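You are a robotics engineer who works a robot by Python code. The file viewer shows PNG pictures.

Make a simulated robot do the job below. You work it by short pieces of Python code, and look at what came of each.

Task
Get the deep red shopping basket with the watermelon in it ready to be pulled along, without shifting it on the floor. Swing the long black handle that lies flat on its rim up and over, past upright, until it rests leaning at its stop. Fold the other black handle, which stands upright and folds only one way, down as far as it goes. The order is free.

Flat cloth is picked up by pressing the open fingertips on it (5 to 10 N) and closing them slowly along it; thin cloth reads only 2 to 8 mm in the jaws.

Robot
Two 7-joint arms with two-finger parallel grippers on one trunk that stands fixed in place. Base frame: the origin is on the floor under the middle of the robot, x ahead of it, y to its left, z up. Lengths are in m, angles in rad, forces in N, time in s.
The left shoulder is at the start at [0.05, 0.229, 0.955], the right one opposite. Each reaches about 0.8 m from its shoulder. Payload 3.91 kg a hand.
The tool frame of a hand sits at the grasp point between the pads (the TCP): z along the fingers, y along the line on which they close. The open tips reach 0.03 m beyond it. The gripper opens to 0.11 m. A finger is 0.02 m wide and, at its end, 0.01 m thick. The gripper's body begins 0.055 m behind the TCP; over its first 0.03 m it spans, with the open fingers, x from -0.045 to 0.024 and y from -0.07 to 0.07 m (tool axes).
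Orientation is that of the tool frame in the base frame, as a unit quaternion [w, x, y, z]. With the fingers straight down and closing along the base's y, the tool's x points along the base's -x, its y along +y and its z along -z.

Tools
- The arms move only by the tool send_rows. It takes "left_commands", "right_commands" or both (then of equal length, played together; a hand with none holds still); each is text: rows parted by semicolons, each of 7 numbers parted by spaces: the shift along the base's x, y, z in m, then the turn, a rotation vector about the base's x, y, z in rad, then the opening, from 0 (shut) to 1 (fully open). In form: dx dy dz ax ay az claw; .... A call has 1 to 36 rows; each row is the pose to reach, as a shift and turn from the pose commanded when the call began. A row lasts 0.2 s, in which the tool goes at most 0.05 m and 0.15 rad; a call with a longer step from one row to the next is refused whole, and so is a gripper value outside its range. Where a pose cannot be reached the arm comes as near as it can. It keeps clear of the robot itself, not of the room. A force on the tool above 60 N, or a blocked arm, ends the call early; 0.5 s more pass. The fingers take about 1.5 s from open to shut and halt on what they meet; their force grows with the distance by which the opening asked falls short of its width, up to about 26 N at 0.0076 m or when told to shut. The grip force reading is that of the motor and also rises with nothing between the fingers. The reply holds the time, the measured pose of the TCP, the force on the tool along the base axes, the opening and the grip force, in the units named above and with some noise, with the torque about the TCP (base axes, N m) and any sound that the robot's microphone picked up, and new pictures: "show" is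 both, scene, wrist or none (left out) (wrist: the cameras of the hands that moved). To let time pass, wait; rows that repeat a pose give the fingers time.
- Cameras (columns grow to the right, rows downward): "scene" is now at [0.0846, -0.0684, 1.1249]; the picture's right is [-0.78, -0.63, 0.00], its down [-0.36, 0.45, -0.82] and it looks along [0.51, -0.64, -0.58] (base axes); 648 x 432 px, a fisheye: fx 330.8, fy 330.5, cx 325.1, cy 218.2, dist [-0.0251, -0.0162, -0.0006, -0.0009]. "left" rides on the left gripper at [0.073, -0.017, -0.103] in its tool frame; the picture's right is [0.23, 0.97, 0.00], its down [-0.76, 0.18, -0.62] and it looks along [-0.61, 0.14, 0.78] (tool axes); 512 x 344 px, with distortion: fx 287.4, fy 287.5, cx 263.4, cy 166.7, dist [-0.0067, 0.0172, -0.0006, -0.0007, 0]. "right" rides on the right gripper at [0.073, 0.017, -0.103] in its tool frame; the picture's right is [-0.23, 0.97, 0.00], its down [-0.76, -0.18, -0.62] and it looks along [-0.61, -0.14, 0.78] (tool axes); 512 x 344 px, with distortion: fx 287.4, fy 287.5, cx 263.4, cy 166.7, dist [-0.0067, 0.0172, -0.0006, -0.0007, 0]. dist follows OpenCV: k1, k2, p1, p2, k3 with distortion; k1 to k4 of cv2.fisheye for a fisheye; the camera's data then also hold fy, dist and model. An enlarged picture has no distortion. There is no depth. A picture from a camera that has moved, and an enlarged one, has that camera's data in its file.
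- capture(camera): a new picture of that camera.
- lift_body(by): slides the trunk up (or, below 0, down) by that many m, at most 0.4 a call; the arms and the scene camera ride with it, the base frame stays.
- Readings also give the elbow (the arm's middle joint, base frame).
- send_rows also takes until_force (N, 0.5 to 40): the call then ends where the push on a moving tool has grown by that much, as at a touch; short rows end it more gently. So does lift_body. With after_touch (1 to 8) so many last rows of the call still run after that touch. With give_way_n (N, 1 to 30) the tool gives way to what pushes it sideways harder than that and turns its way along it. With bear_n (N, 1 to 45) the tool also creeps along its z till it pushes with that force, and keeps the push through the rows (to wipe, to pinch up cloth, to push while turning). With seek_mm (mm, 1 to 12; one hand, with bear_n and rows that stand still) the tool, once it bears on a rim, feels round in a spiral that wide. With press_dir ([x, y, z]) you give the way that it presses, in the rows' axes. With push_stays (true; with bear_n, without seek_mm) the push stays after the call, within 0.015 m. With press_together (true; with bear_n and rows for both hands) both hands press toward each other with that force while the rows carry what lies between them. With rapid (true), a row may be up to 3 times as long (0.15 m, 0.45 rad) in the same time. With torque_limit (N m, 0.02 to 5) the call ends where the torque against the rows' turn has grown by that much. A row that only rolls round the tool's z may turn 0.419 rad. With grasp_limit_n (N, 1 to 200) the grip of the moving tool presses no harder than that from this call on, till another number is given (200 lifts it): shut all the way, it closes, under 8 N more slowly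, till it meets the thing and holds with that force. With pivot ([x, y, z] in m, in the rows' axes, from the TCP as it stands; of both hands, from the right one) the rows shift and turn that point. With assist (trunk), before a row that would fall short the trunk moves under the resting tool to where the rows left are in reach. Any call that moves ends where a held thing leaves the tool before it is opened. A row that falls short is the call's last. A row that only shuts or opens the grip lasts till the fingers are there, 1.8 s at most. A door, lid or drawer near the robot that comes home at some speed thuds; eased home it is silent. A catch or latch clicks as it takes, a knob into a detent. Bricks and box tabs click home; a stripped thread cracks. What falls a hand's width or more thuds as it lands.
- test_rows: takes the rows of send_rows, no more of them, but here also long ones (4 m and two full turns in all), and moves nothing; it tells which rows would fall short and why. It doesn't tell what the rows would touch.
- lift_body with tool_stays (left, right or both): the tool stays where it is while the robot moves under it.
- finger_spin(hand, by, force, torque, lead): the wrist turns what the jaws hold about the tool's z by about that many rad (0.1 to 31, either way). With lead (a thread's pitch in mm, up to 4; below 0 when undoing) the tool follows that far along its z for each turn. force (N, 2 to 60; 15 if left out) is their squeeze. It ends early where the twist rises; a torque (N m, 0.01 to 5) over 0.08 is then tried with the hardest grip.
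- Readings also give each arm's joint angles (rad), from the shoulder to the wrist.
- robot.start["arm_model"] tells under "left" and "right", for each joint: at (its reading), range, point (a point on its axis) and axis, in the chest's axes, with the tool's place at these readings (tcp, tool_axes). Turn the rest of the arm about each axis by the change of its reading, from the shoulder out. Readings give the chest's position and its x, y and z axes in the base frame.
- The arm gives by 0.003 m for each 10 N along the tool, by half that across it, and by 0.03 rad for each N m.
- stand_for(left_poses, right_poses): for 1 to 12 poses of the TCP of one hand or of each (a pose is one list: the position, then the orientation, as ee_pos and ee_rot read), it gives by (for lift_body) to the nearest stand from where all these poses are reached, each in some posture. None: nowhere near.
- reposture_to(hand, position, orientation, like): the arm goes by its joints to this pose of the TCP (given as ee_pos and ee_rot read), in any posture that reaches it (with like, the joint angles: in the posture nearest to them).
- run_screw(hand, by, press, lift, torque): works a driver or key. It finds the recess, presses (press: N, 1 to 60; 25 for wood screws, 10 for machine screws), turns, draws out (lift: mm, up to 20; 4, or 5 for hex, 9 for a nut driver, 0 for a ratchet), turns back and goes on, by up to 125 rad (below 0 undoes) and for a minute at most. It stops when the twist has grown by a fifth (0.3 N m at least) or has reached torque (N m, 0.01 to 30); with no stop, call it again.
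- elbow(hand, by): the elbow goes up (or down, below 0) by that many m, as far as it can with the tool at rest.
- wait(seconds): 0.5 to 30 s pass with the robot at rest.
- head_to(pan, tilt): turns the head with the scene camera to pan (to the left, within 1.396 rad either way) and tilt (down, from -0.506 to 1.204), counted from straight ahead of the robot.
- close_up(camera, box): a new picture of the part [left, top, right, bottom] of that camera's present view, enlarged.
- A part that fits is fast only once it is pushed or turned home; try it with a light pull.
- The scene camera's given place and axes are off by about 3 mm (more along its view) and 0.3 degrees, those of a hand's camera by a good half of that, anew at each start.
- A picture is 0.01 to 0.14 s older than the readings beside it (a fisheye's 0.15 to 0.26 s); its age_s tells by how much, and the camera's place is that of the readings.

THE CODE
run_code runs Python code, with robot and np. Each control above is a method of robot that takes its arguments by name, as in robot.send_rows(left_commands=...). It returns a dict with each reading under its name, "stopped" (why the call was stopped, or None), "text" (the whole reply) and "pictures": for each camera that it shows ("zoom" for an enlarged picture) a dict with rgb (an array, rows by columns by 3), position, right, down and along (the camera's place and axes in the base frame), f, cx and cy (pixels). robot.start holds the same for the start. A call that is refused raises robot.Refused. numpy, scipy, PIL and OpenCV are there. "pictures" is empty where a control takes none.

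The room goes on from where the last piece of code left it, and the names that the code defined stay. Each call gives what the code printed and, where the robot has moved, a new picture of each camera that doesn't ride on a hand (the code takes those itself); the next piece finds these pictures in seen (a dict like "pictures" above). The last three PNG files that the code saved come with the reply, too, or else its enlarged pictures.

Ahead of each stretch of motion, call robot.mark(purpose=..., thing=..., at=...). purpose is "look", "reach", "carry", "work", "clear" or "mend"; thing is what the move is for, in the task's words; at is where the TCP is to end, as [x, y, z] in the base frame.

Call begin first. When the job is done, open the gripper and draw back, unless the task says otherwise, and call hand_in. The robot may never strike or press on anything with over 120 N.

Request:
begin()

```text
The code runs in /workdir/runs/start0.
clock: 0.0
left_ee_pos: [0.4805, -0.0087, 0.9775]
left_ee_rot: [0.0, -0.001, 1.0, 0.0]
left_ft_force: [-0.3, -0.4, 0.6]
left_moment: [-0.02, 0.04, 0.0]
left_opening: 0.1102
left_grasp_force: 0.0
left_joint angles: [1.819, 0.063, -1.211, 1.138, 1.653, -2.011, 1.141]
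left_elbow: [0.3491, 0.2283, 1.0391]
right_ee_pos: [0.3405, -0.3701, 0.984]
right_ee_rot: [0.0, 0.001, 1.0, 0.0]
right_ft_force: [-0.2, 1.0, -0.2]
right_moment: [0.03, 0.01, -0.03]
right_opening: 0.1098
right_grasp_force: 0.1
right_joint angles: [-0.009, 2.119, 0.38, 1.888, 2.21, -1.703, 0.473]
right_elbow: [0.0704, -0.4927, 1.1185]
trunk travel left (down, up): [-0.175, 0.328]
chest position: [0.0004, 0.0001, 0.9556]
chest axes: [[1.0, -0.0002, 0.0], [0.0002, 1.0, 0.0], [0.0, 0.0, 1.0]]
head pan, tilt: [-0.89, 0.614]
at 0 s; pictures: scene
```

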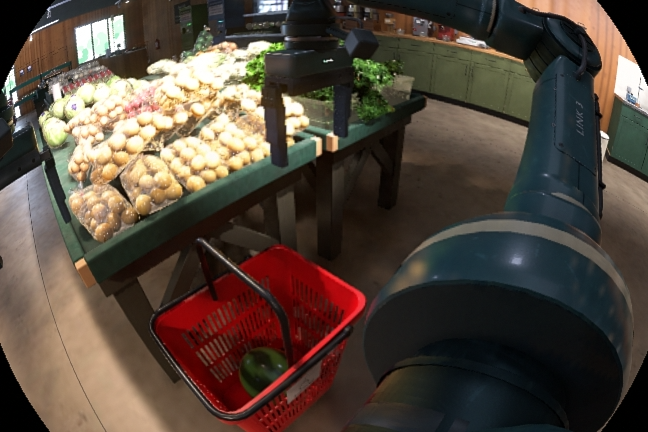

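```python
from PIL import Image
print(robot.start.keys())
print(robot.start['arm_model'])
def save(p,name,scale=1):
    im=Image.fromarray(p['rgb'])
    if scale!=1: im=im.resize((int(im.width*scale),int(im.height*scale)),Image.LANCZOS)
    im.save(name)
def info(p): return {k:v for k,v in p.items() if k!='rgb'}
s0=robot.capture(camera='scene')['pictures']['scene']; print(info(s0))
z0=robot.close_up(camera='scene',box=[130,215,400,432])['pictures']['zoom']; print(info(z0)); save(z0,'z0.png')
r0=robot.capture(camera='right')['pictures']['right']; print(info(r0)); save(r0,'r0.png',2)
l0=robot.capture(camera='left')['pictures']['left']; print(info(l0)); save(l0,'l0.png',2)
```

```text
dict_keys(['stopped', 'text', 'clock', 'left_ee_pos', 'left_ee_rot', 'left_ft_force', 'left_moment', 'left_opening', 'left_grasp_force', 'left_joint angles', 'left_elbow', 'right_ee_pos', 'right_ee_rot', 'right_ft_force', 'right_moment', 'right_opening', 'right_grasp_force', 'right_joint angles', 'right_elbow', 'trunk travel left (down, up)', 'chest position', 'chest axes', 'head pan, tilt', 'pictures', 'arm_model'])
{'left': {'at': [1.81846, 0.06231, -1.21143, 1.13848, 1.65195, -2.0101, 1.14092], 'range': [[-1.15192, 2.96706], [-0.40143, 2.56563], [-2.56563, 2.56563], [0.03491, 2.51327], [-2.86234, 2.86234], [-2.00713, 2.00713], [-3.00197, 3.00197]], 'point': [[0.05, 0.1646, 0.0], [0.05, 0.229, 0.0], [0.14, 0.2348, 0.0228], [0.3494, 0.2296, 0.083], [0.4035, 0.1596, 0.1252], [0.4807, -0.0081, 0.2119], [0.4807, -0.0081, 0.1569]], 'axis': [[0.0, -1.0, 0.0], [-0.2452, 0.0, 0.9695], [-0.9676, -0.0623, -0.2447], [0.2507, -0.3509, -0.9022], [-0.3785, 0.8223, -0.425], [-0.9084, -0.4181, 0.0001], [0.0002, -0.0002, 1.0]], 'slides': [False, False, False, False, False, False, False], 'tcp': [0.4807, -0.0081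, 0.0219], 'tool_axes': [[-1.0, -0.0015, 0.0002], [-0.0015, 1.0, 0.0002], [-0.0002, 0.0002, -1.0]]}, 'right': {'at': [-0.0082, 2.11796, 0.38118, 1.88757, 2.20871, -1.70344, 0.47229], 'range': [[-1.15192, 2.96706], [-0.40143, 2.56563], [-2.56563, 2.56563], [0.03491, 2.51327], [-2.86234, 2.86234], [-2.00713, 2.00713], [-3.00197, 3.00197]], 'point': [[0.05, -0.1646, 0.0], [0.05, -0.229, 0.0], [0.0504, -0.3084, 0.0484], [0.0699, -0.4899, 0.1675], [0.1606, -0.4617, 0.192], [0.3408, -0.3699, 0.2191], [0.3408, -0.3699, 0.1641]], 'axis': [[0.0, -1.0, 0.0], [-1.0, 0.0, 0.0082], [0.0043, -0.854, 0.5203], [-0.3654, 0.483, 0.7957], [0.8832, 0.4499, 0.1325], [0.4538, -0.8911, 0.0008], [0.0006, -0.0007, -1.0]], 'slides': [False, False, False, False, False, False, False], 'tcp': [0.3409, -0.37, 0.0291], 'tool_axes': [[-1.0, 0.0012, -0.0006], [0.0012, 1.0, -0.0006], [0.0006, -0.0007, -1.0]]}}
{'position': array([ 0.0846, -0.0684,  1.1249]), 'right': array([-0.7777, -0.6286,  0.    ]), 'down': array([-0.362 ,  0.4479, -0.8175]), 'along': array([ 0.5139, -0.6358, -0.5759]), 'f': 330.8, 'cx': 325.1, 'cy': 218.2, 'fy': 330.5, 'dist': array([-0.0251, -0.0162, -0.0006, -0.0009]), 'model': 'fisheye', 'age_s': 0.246}
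{'position': array([ 0.0846, -0.0684,  1.1249]), 'right': array([-0.7777, -0.6286,  0.    ]), 'down': array([-0.362 ,  0.4479, -0.8175]), 'along': array([ 0.5139, -0.6358, -0.5759]), 'f': 572.1, 'cx': 489.9, 'cy': 58.2, 'age_s': 0.246}
{'position': array([ 0.269 , -0.3528,  1.0871]), 'right': array([ 0.2288,  0.9735, -0.0013]), 'down': array([ 0.7608, -0.1779,  0.6242]), 'along': array([ 0.6074, -0.1438, -0.7813]), 'f': 287.4, 'cx': 263.4, 'cy': 166.7, 'fy': 287.5, 'dist': array([-0.0067,  0.0172, -0.0006, -0.0007,  0.    ]), 'model': 'radial', 'age_s': 0.129}
{'position': array([ 0.4081, -0.0254,  1.0805]), 'right': array([-2.278e-01,  9.737e-01, -8.000e-04]), 'down': array([0.7606, 0.1785, 0.6242]), 'along': array([ 0.6079,  0.1415, -0.7812]), 'f': 287.4, 'cx': 263.4, 'cy': 166.7, 'fy': 287.5, 'dist': array([-0.0067,  0.0172, -0.0006, -0.0007,  0.    ]), 'model': 'radial', 'age_s': 0.133}
at 0 s; pictures: z0.png, r0.png, l0.png
```

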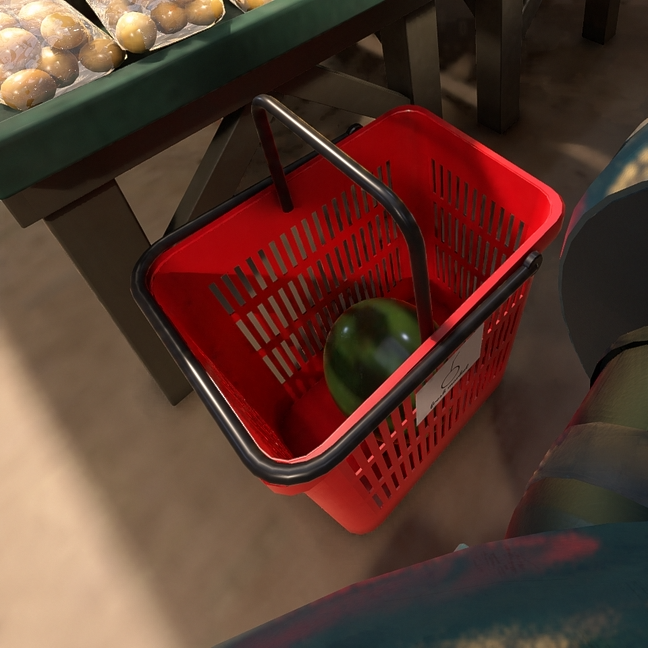

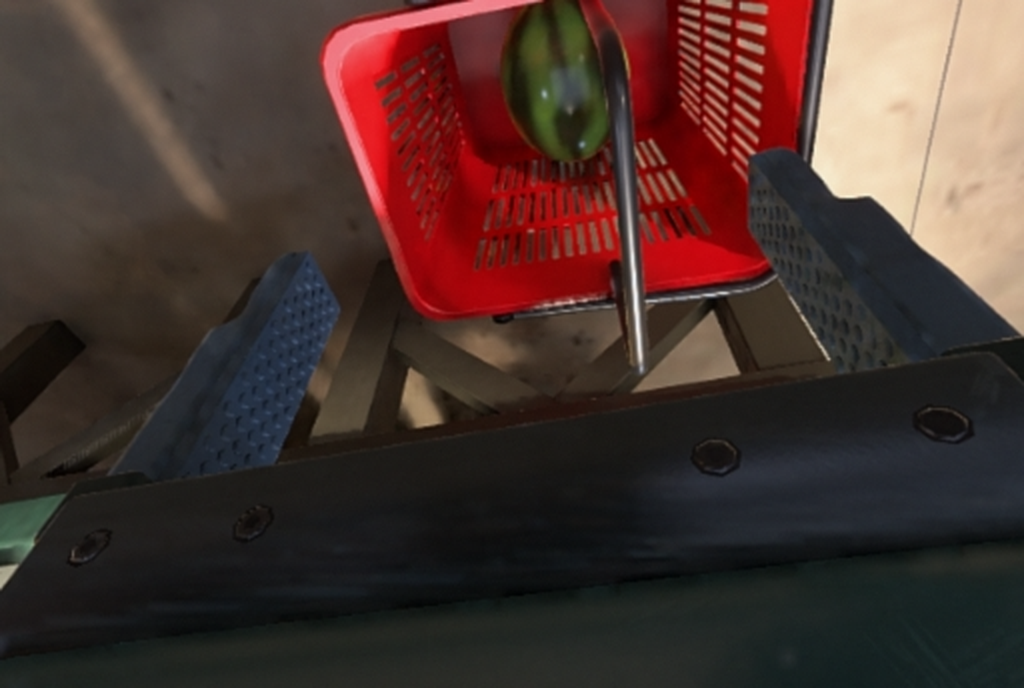

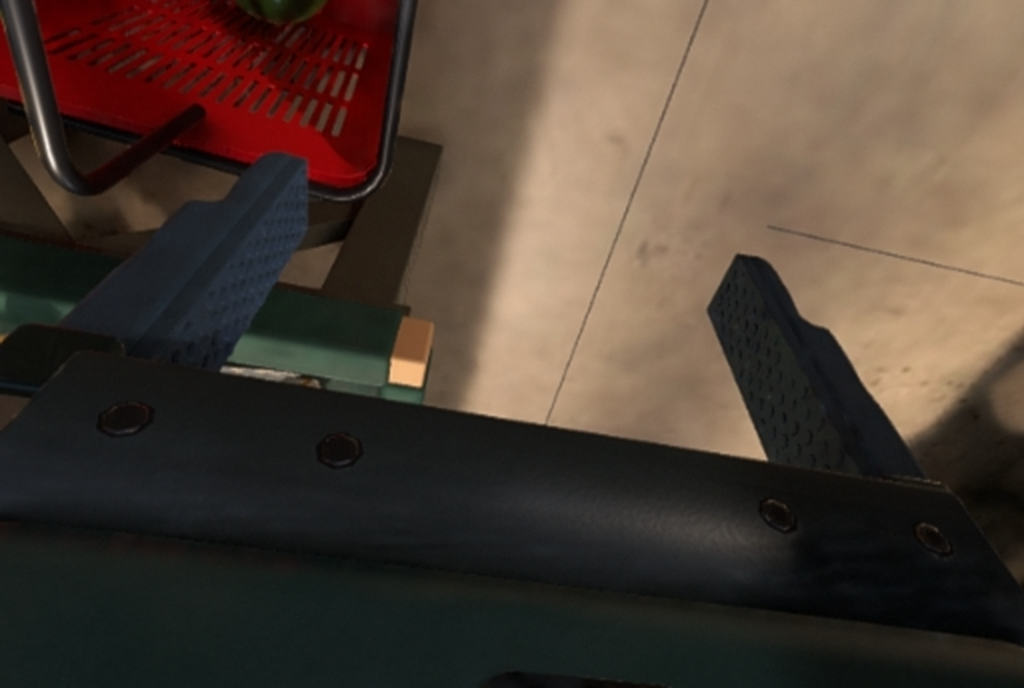

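```python
import cv2
def ray(p,u,v):
    K=np.array([[p['f'],0,p['cx']],[0,p.get('fy',p['f']),p['cy']],[0,0,1]])
    pt=np.array([[[u,v]]],float)
    if p.get('model')=='fisheye': n=cv2.fisheye.undistortPoints(pt,K,np.array(p['dist']))[0,0]
    elif 'dist' in p: n=cv2.undistortPoints(pt,K,np.array(p['dist']))[0,0]
    else: n=np.array([(u-p['cx'])/p['f'],(v-p['cy'])/p['f']])
    d=n[0]*np.array(p['right'])+n[1]*np.array(p['down'])+np.array(p['along'])
    return np.array(p['position']),d/np.linalg.norm(d)
def proj(p,P):
    P=np.atleast_2d(np.array(P,float))-p['position']
    c=np.stack([P@p['right'],P@p['down'],P@p['along']],1)
    K=np.array([[p['f'],0,p['cx']],[0,p.get('fy',p['f']),p['cy']],[0,0,1]])
    if p.get('model')=='fisheye': o=cv2.fisheye.projectPoints(c[:,None,:],np.zeros(3),np.zeros(3),K,np.array(p['dist']))[0]
    else: o=cv2.projectPoints(c,np.zeros(3),np.zeros(3),K,np.array(p.get('dist',np.zeros(5))))[0]
    return o[:,0,:]
def tri(*obs):
    A=np.zeros((3,3));b=np.zeros(3);rs=[]
    for p,u,v in obs:
        o,d=ray(p,u,v);M=np.eye(3)-np.outer(d,d);A+=M;b+=M@o;rs.append((o,M))
    X=np.linalg.solve(A,b)
    return X.round(4),[round(float(np.linalg.norm(M@(X-o))),4) for o,M in rs]
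def onz(p,u,v,z):
    o,d=ray(p,u,v);return (o+d*(z-o[2])/d[2]).round(4)
zr=robot.close_up(camera='right',box=[150,0,430,200])['pictures']['zoom']; print(info(zr),zr['rgb'].shape); save(zr,'zr.png',2)
zl=robot.close_up(camera='left',box=[0,0,230,200])['pictures']['zoom']; print(info(zl),zl['rgb'].shape); save(zl,'zl.png',2)
save(z0,'z0b.png',2)
```

```text
{'position': array([ 0.269 , -0.3528,  1.0871]), 'right': array([ 0.2288,  0.9735, -0.0013]), 'down': array([ 0.7608, -0.1779,  0.6242]), 'along': array([ 0.6074, -0.1438, -0.7813]), 'f': 496.6, 'cx': 209.7, 'cy': 287.7, 'age_s': 0.129} (346, 512, 3)
{'position': array([ 0.4081, -0.0254,  1.0805]), 'right': array([-2.278e-01,  9.737e-01, -8.000e-04]), 'down': array([0.7606, 0.1785, 0.6242]), 'along': array([ 0.6079,  0.1415, -0.7812]), 'f': 497.0, 'cx': 456.7, 'cy': 287.8, 'age_s': 0.133} (346, 512, 3)
at 0 s; pictures: zr.png, zl.png, z0b.png
```

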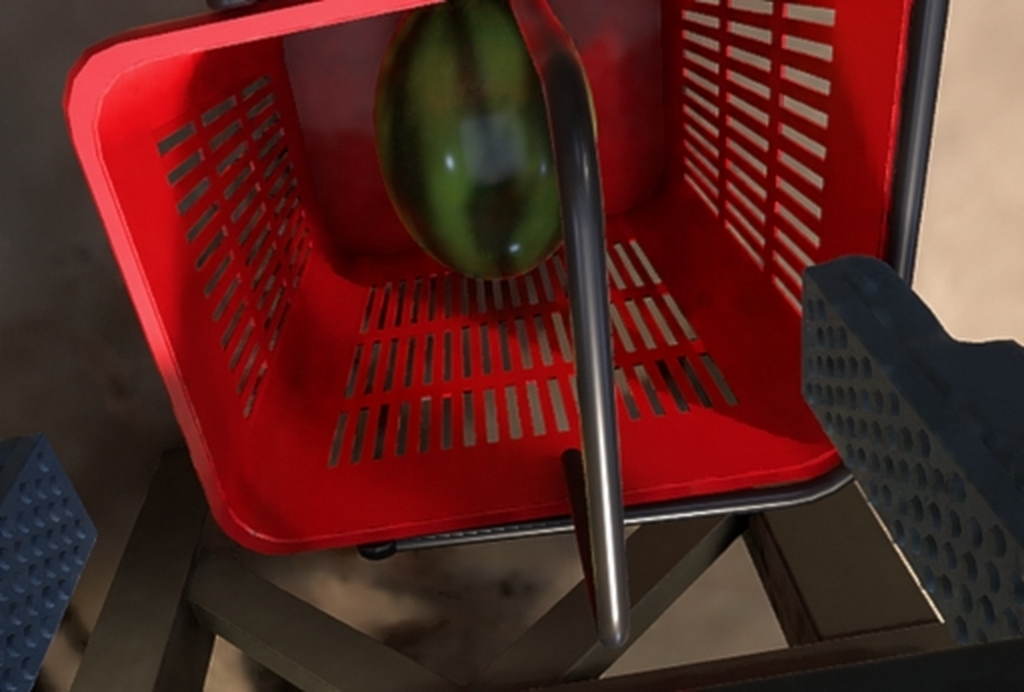

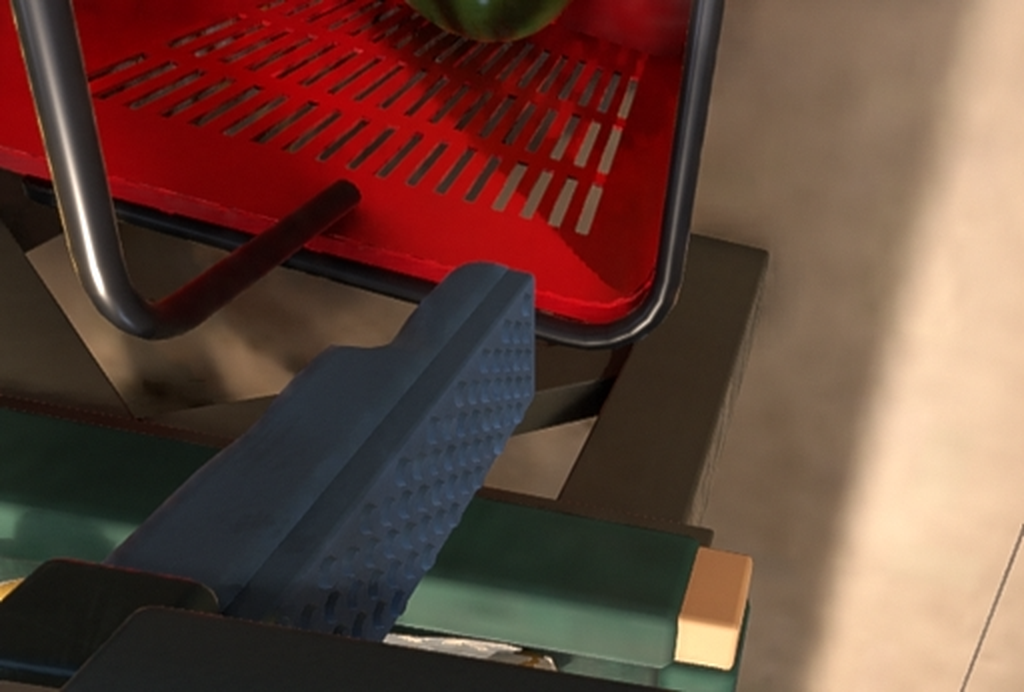

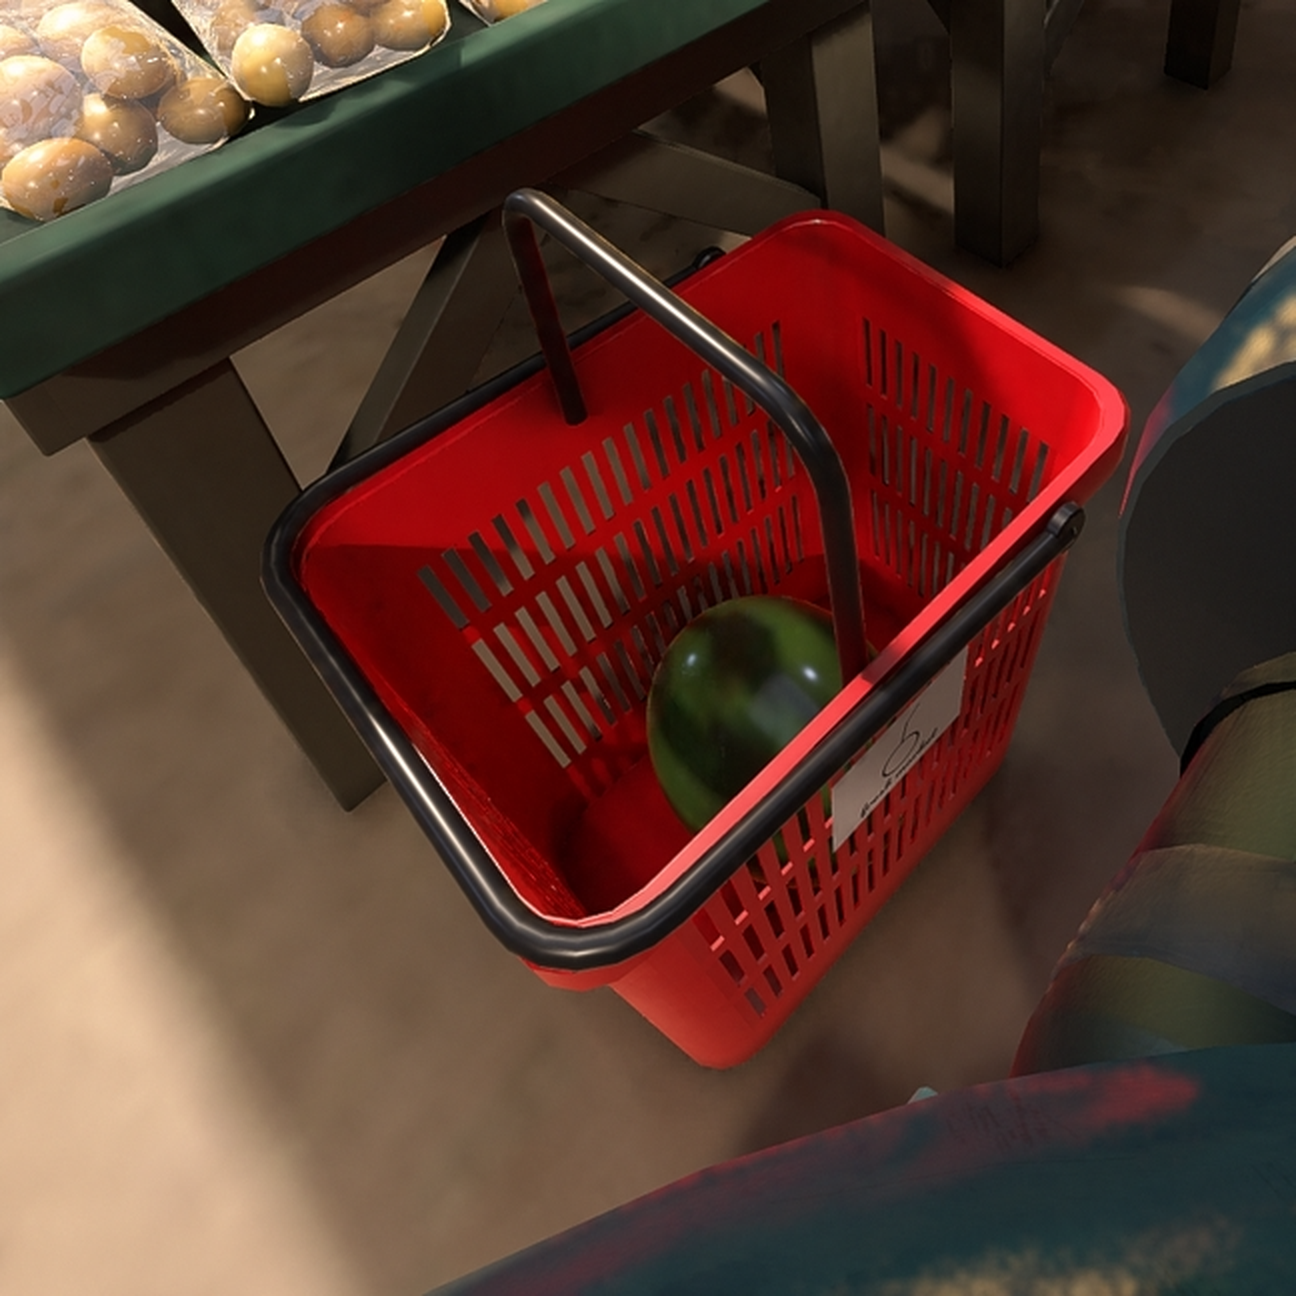

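```python
def o(p,u,v,s=2): return (p,(u+.5)/s-.5,(v+.5)/s-.5)
print('far hinge long',tri(o(z0,708,258),o(zr,377,549),o(zl,37,189)))
print('near hinge long',tri(o(z0,1068,522),o(zr,228,-2)))
print('far hinge short',tri(o(z0,575,416),o(zr,572,457),o(zl,346,195)))
print('far top short',tri(o(z0,522,203),o(zr,612,632),o(zl,140,320)))
print('far corner long',tri(o(z0,278,550),o(zl,640,328)))
print('slot',tri(o(z0,424,568),o(zr,733,404),o(zl,583,233)))
print('slot',tri(o(z0,777,322),o(zr,333,465)))
print('table corner', tri(o(s0,80,263,1),o(zl,705,667)))
print('table leg', tri(o(z0,348,810),o(zl,768,252)))
for b,n in [([300,290,380,370],'a'),([180,225,300,315],'b'),([140,290,260,432],'c')]:
    p=robot.close_up(camera='scene',box=b)['pictures']['zoom']; globals()['z'+n]=p; save(p,'z'+n+'.png',1.5); print(info(p))
```

```text
far hinge long (array([ 0.7131, -0.489 ,  0.4736]), [0.0057, 0.003, 0.0029])
near hinge long (array([ 0.3375, -0.479 ,  0.4503]), [0.0017, 0.0017])
far hinge short (array([ 0.6922, -0.3309,  0.4323]), [0.0033, 0.002, 0.0015])
far top short (array([ 0.6807, -0.3314,  0.6465]), [0.0021, 0.0015, 0.0008])
far corner long (array([ 0.7212, -0.1328,  0.4673]), [0.0048, 0.0048])
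slot (array([ 0.7058, -0.1973,  0.3784]), [0.0018, 0.0011, 0.0009])
slot (array([ 0.6873, -0.5257,  0.3813]), [0.0015, 0.0015])
table corner (array([ 0.784 , -0.0471,  0.7042]), [0.0028, 0.0028])
table leg (array([ 0.8301, -0.0877,  0.0231]), [0.0017, 0.0017])
{'position': array([ 0.0846, -0.0684,  1.1249]), 'right': array([-0.7777, -0.6286,  0.    ]), 'down': array([-0.362 ,  0.4479, -0.8175]), 'along': array([ 0.5139, -0.6358, -0.5759]), 'f': 2291.3, 'cx': 210.2, 'cy': -506.9, 'age_s': 0.246}
{'position': array([ 0.0846, -0.0684,  1.1249]), 'right': array([-0.7777, -0.6286,  0.    ]), 'down': array([-0.362 ,  0.4479, -0.8175]), 'along': array([ 0.5139, -0.6358, -0.5759]), 'f': 1568.0, 'cx': 766.9, 'cy': 51.7, 'age_s': 0.246}
{'position': array([ 0.0846, -0.0684,  1.1249]), 'right': array([-0.7777, -0.6286,  0.    ]), 'down': array([-0.362 ,  0.4479, -0.8175]), 'along': array([ 0.5139, -0.6358, -0.5759]), 'f': 933.9, 'cx': 789.5, 'cy': -209.6, 'age_s': 0.246}
at 0 s; pictures: za.png, zb.png, zc.png
```

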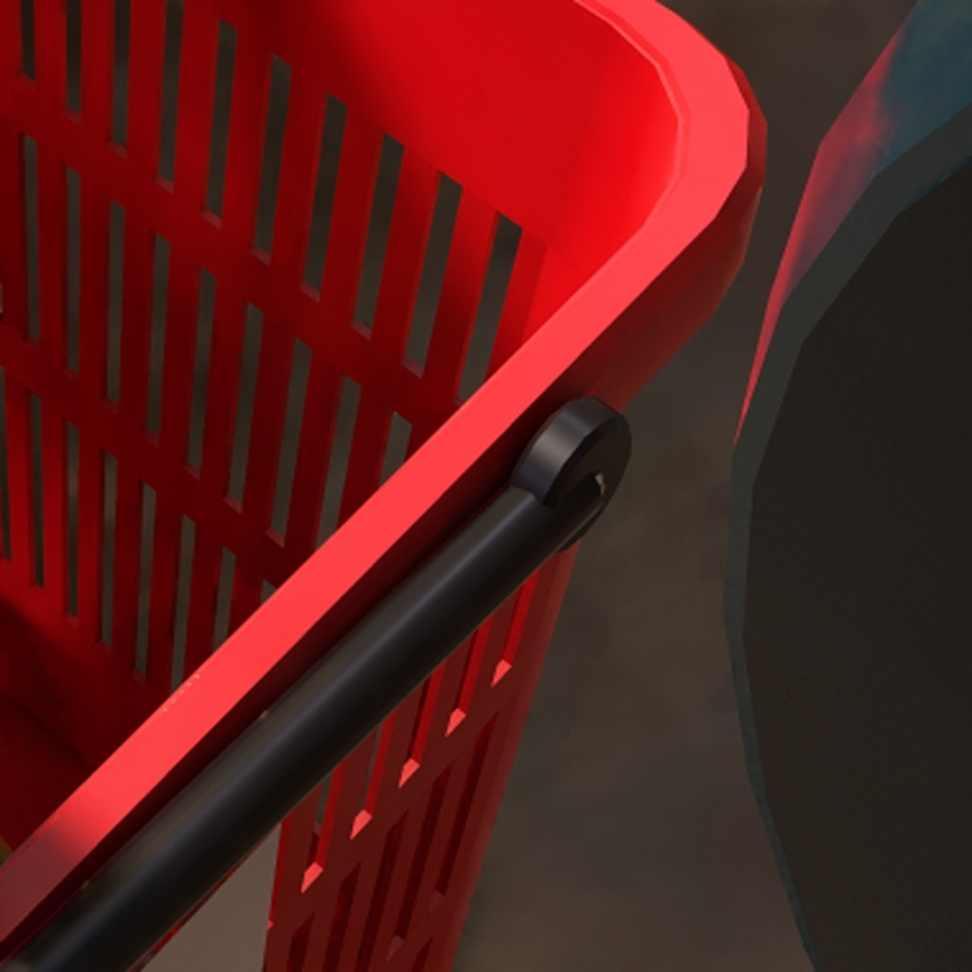

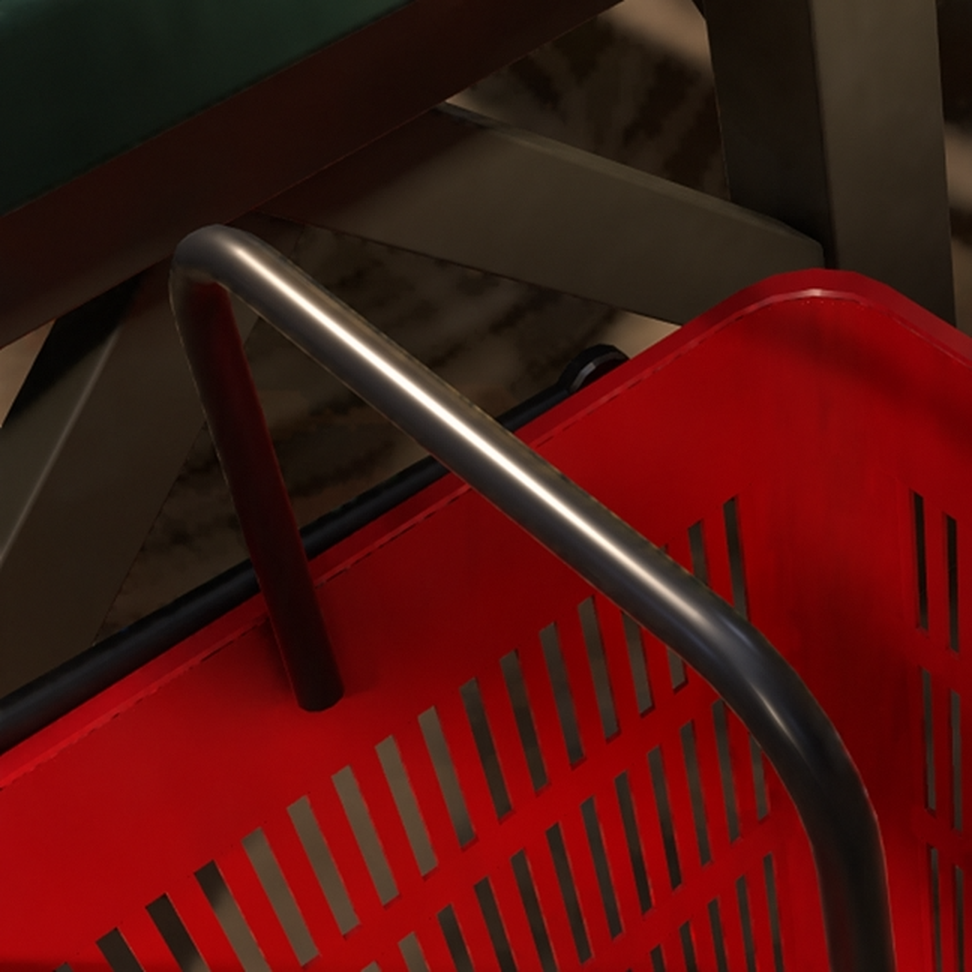

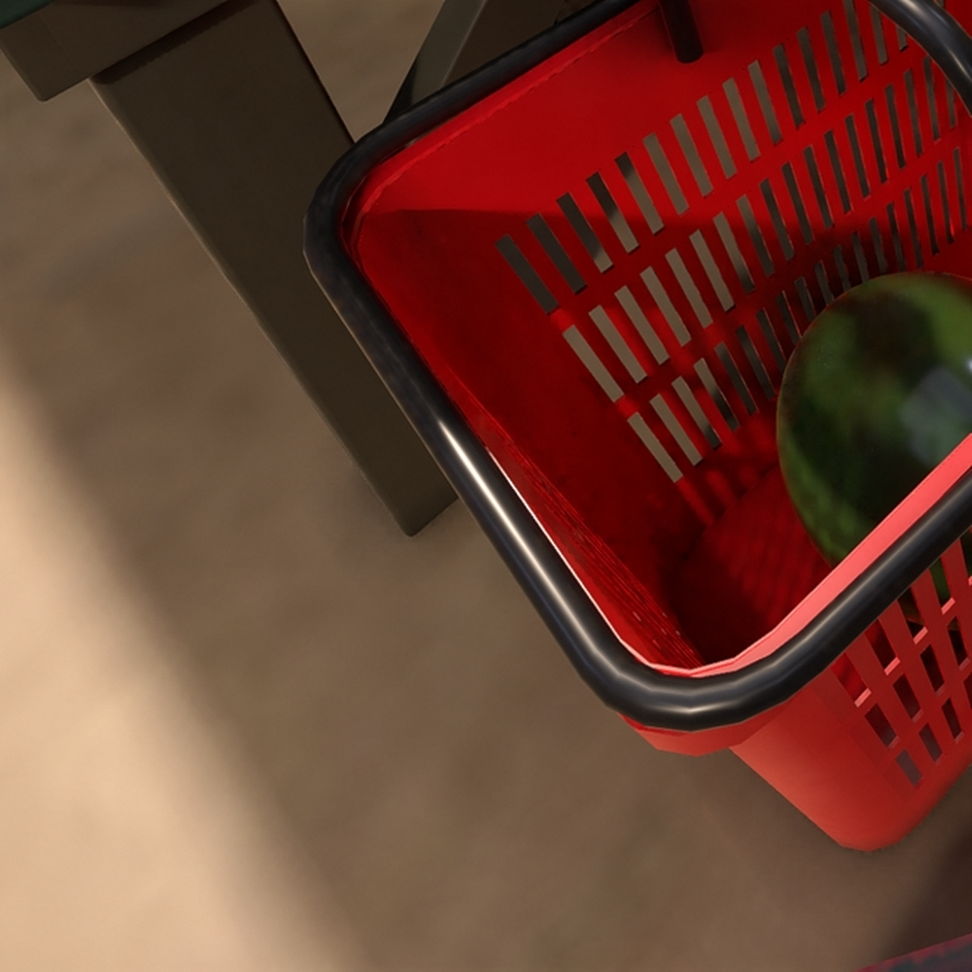

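```python
from scipy.optimize import least_squares
from scipy.spatial.transform import Rotation as Rot
def U(c,yaw,a,z,w,L,th,r,n=300):
    ex=np.array([np.cos(yaw),np.sin(yaw),0]);ey=np.array([-np.sin(yaw),np.cos(yaw),0]);ez=np.array([0,0,1.])
    H=np.array([c[0],c[1],z])+a*ey; d=np.cos(th)*ey+np.sin(th)*ez
    t=np.linspace(0,np.pi/2,8)
    pts=[(-w,0)]+[(-w+r-r*np.cos(k),L-r+r*np.sin(k)) for k in t]+[(w-r+r*np.sin(k),L-r+r*np.cos(k)) for k in t]+[(w,0)]
    return np.array([H+u*ex+v*d for u,v in pts])
def dpoly(q,P):
    a=P[:-1];b=P[1:];t=np.clip(((q-a)*(b-a)).sum(1)/(((b-a)**2).sum(1)+1e-12),0,1)
    return np.linalg.norm(a+t[:,None]*(b-a)-q,axis=1).min()
longobs=[o(z0,*k) for k in [(1040,555),(950,642),(850,740),(750,832),(670,908),(580,947),(510,922),(450,843),(380,738),(320,648),(279,570),(300,512),(400,443),(500,385),(600,324)]]+\
 [o(zl,*k) for k in [(708,10),(697,100),(682,200),(668,285),(640,322),(590,335),(400,285),(200,232)]]+\
 [o(zr,*k) for k in [(931,10),(920,120),(905,240),(820,488),(700,508),(520,531)]]
shortobs=[o(z0,*k) for k in [(560,360),(535,280),(520,215),(560,222),(650,294),(750,374),(810,438),(836,510),(850,640)]]+\
 [o(zl,*k) for k in [(48,10),(72,130),(100,260),(150,322),(220,282),(300,225)]]+\
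 [o(zr,*k) for k in [(570,100),(582,220),(595,380),(606,520),(612,620),(535,20)]]
def res(x):
    cx,cy,yaw,z,w,L,th,r,a2,z2,w2,L2,th2,r2=x
    A=U((cx,cy),yaw,0,z,w,L,th,r);B=U((cx,cy),yaw,a2,z2,w2,L2,th2,r2)
    R=[dpoly(np.array([u,v]),proj(p,A)) for p,u,v in longobs]+[dpoly(np.array([u,v]),proj(p,B)) for p,u,v in shortobs]
    for (p,u,v),P in [(o(z0,1067,524),A[0]),(o(z0,711,266),A[-1]),(o(zr,377,545),A[-1]),(o(zl,40,186),A[-1]),(o(z0,575,416),B[-1]),(o(zr,572,457),B[-1]),(o(zl,346,195),B[-1])]:
        R+=list(proj(p,P)[0]-[u,v])
    return np.array(R)
f=least_squares(res,[.52,-.485,-.04,.45,.19,.37,.08,.05,.16,.43,.16,.22,1.57,.04])
print(f.x.round(4),np.abs(f.fun).round(1))
X=f.x
A=U(X[:2],X[2],0,*X[3:8]);B=U(X[:2],X[2],*X[8:])
print(A[[0,8,9,-1]].round(4),B[[0,8,9,-1]].round(4))
def overlay(p,curves,name,s=2):
    im=cv2.resize(p['rgb'],None,fx=s,fy=s,interpolation=cv2.INTER_CUBIC)
    for C in curves:
        cv2.polylines(im,[((proj(p,C)+.5)*s-.5).round().astype(np.int32)],False,(0,255,255),1)
    Image.fromarray(im).save(name)
overlay(z0,[A,B],'o1.png');overlay(zr,[A,B],'o2.png');overlay(zl,[A,B],'o3.png')
```

```text
[ 0.5267 -0.4846 -0.0578  0.4599  0.1918  0.375   0.0415  0.0647  0.1634
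  0.4347  0.1544  0.2252  1.5829  0.0415] [2.  1.4 1.2 1.1 1.3 0.1 0.2 2.  2.2 2.3 1.6 1.6 0.5 0.7 2.1 2.2 1.  1.1
 0.8 1.1 1.5 1.9 0.4 2.7 0.9 0.5 0.2 0.1 1.3 2.1 3.3 2.6 1.2 0.8 0.4 1.6
 0.5 0.  0.2 0.8 1.  0.1 0.7 1.1 0.6 1.6 0.8 0.2 0.6 2.3 1.1 1.7 3.8 2.8
 1.  0.  4.4 2.2 2.4 0.8 1.5 0.4 0.7 0.2]
[[ 0.3352 -0.4735  0.4599]
 [ 0.4215 -0.1031  0.4755]
 [ 0.6752 -0.1178  0.4755]
 [ 0.7182 -0.4957  0.4599]] [[ 0.382  -0.3126  0.4347]
 [ 0.4233 -0.3177  0.66  ]
 [ 0.6487 -0.3307  0.66  ]
 [ 0.6903 -0.3304  0.4347]]
at 0 s; pictures: o1.png, o2.png, o3.png
```

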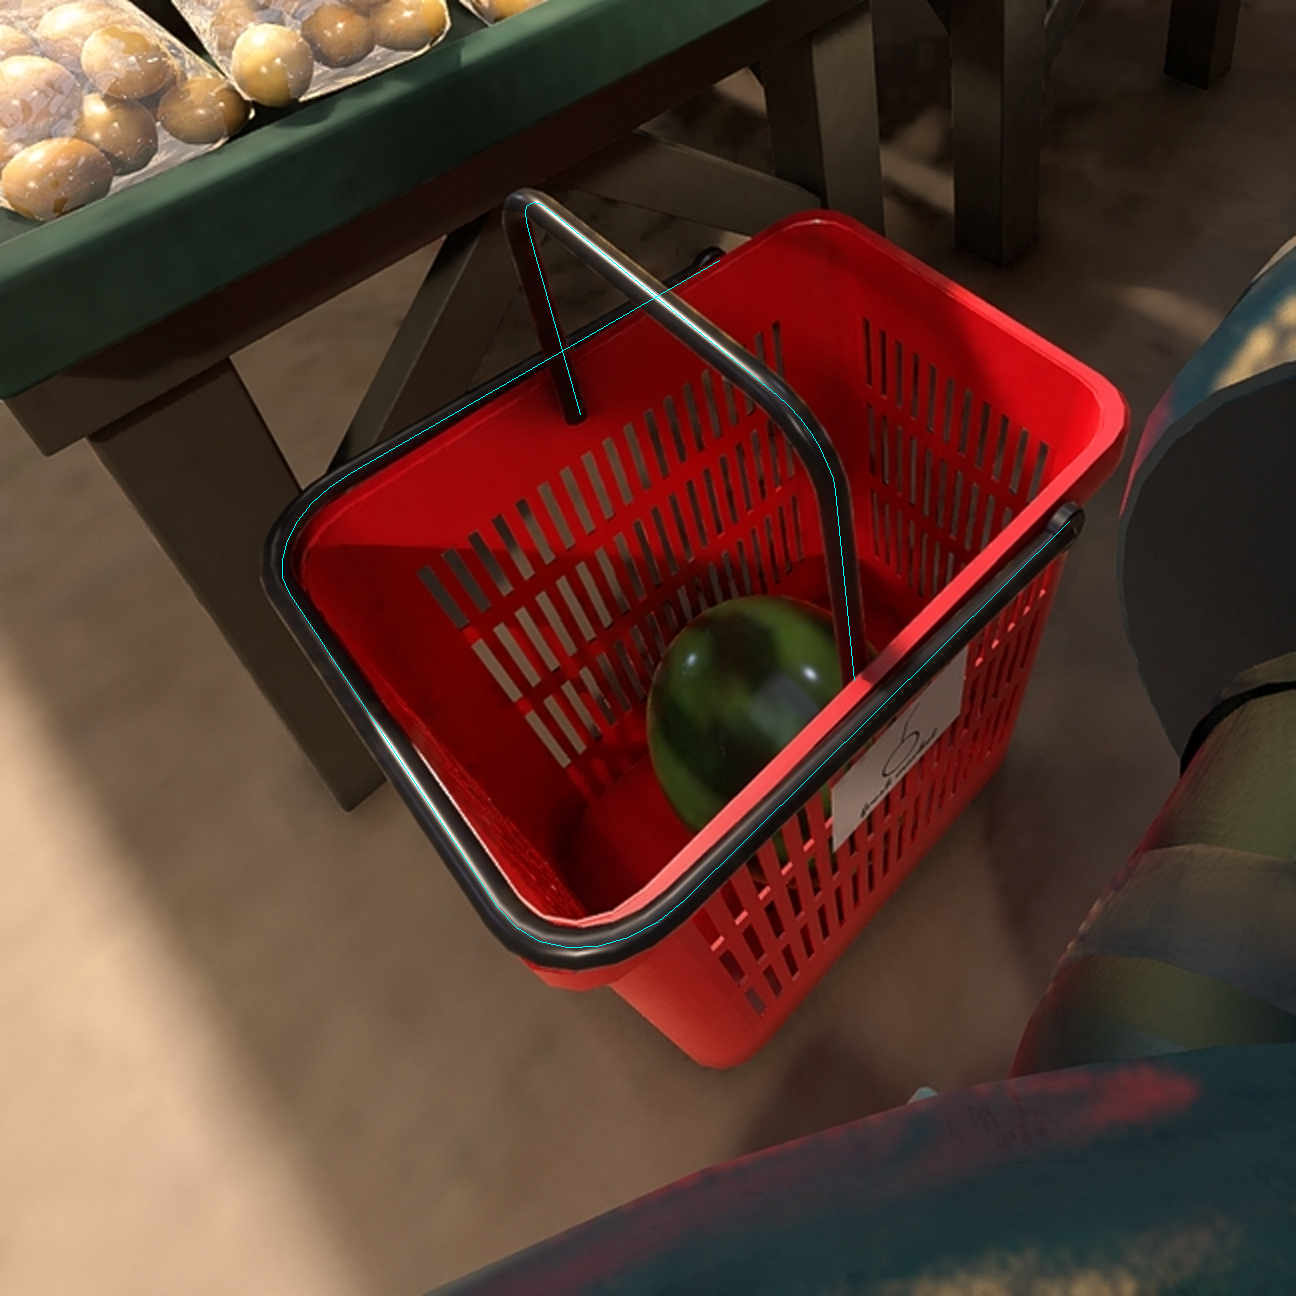

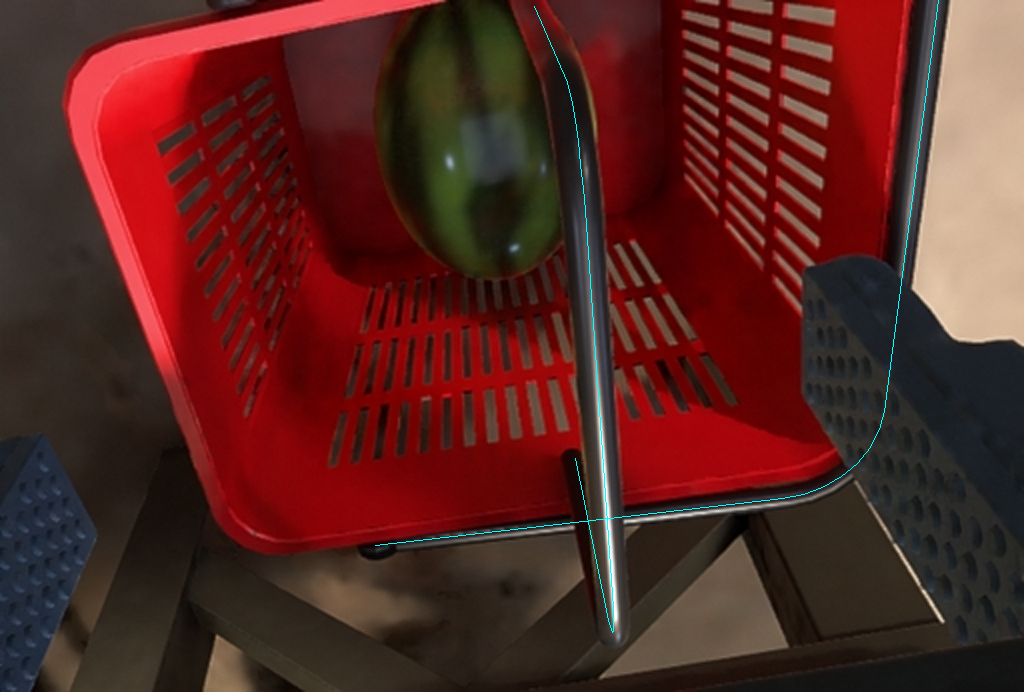

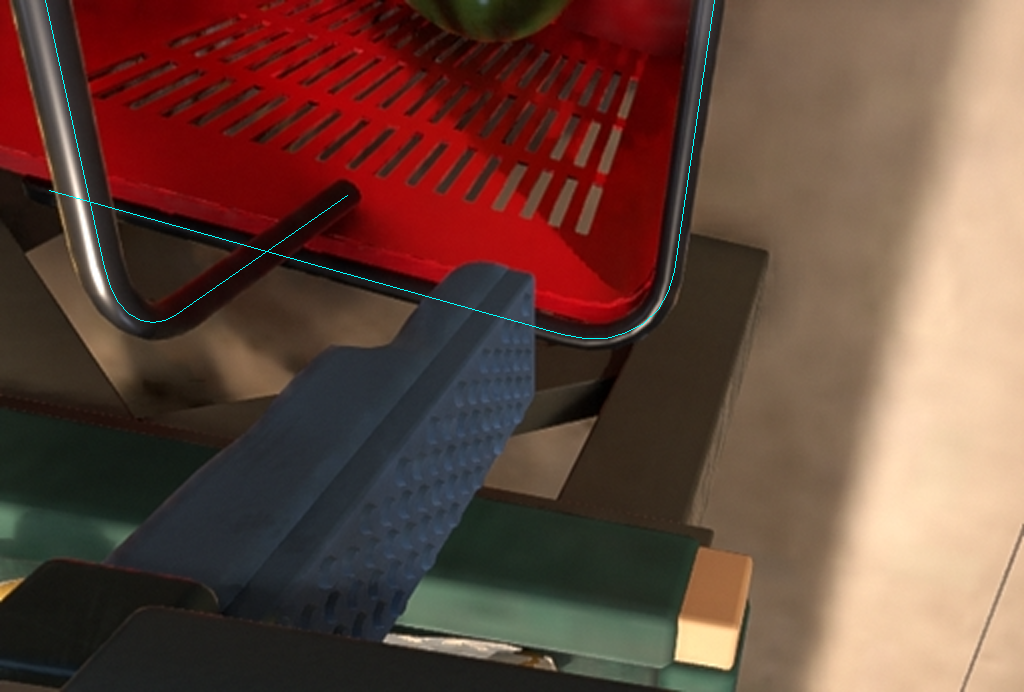

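```python
zr2=robot.close_up(camera='right',box=[350,0,470,85])['pictures']['zoom']; save(zr2,'zr2.png',2)
zl2=robot.close_up(camera='left',box=[120,0,270,110])['pictures']['zoom']; save(zl2,'zl2.png',2)
zd=robot.close_up(camera='scene',box=[180,362,260,432])['pictures']['zoom']; save(zd,'zd.png',1.5)
```

```text
at 0 s; pictures: zr2.png, zl2.png, zd.png
```

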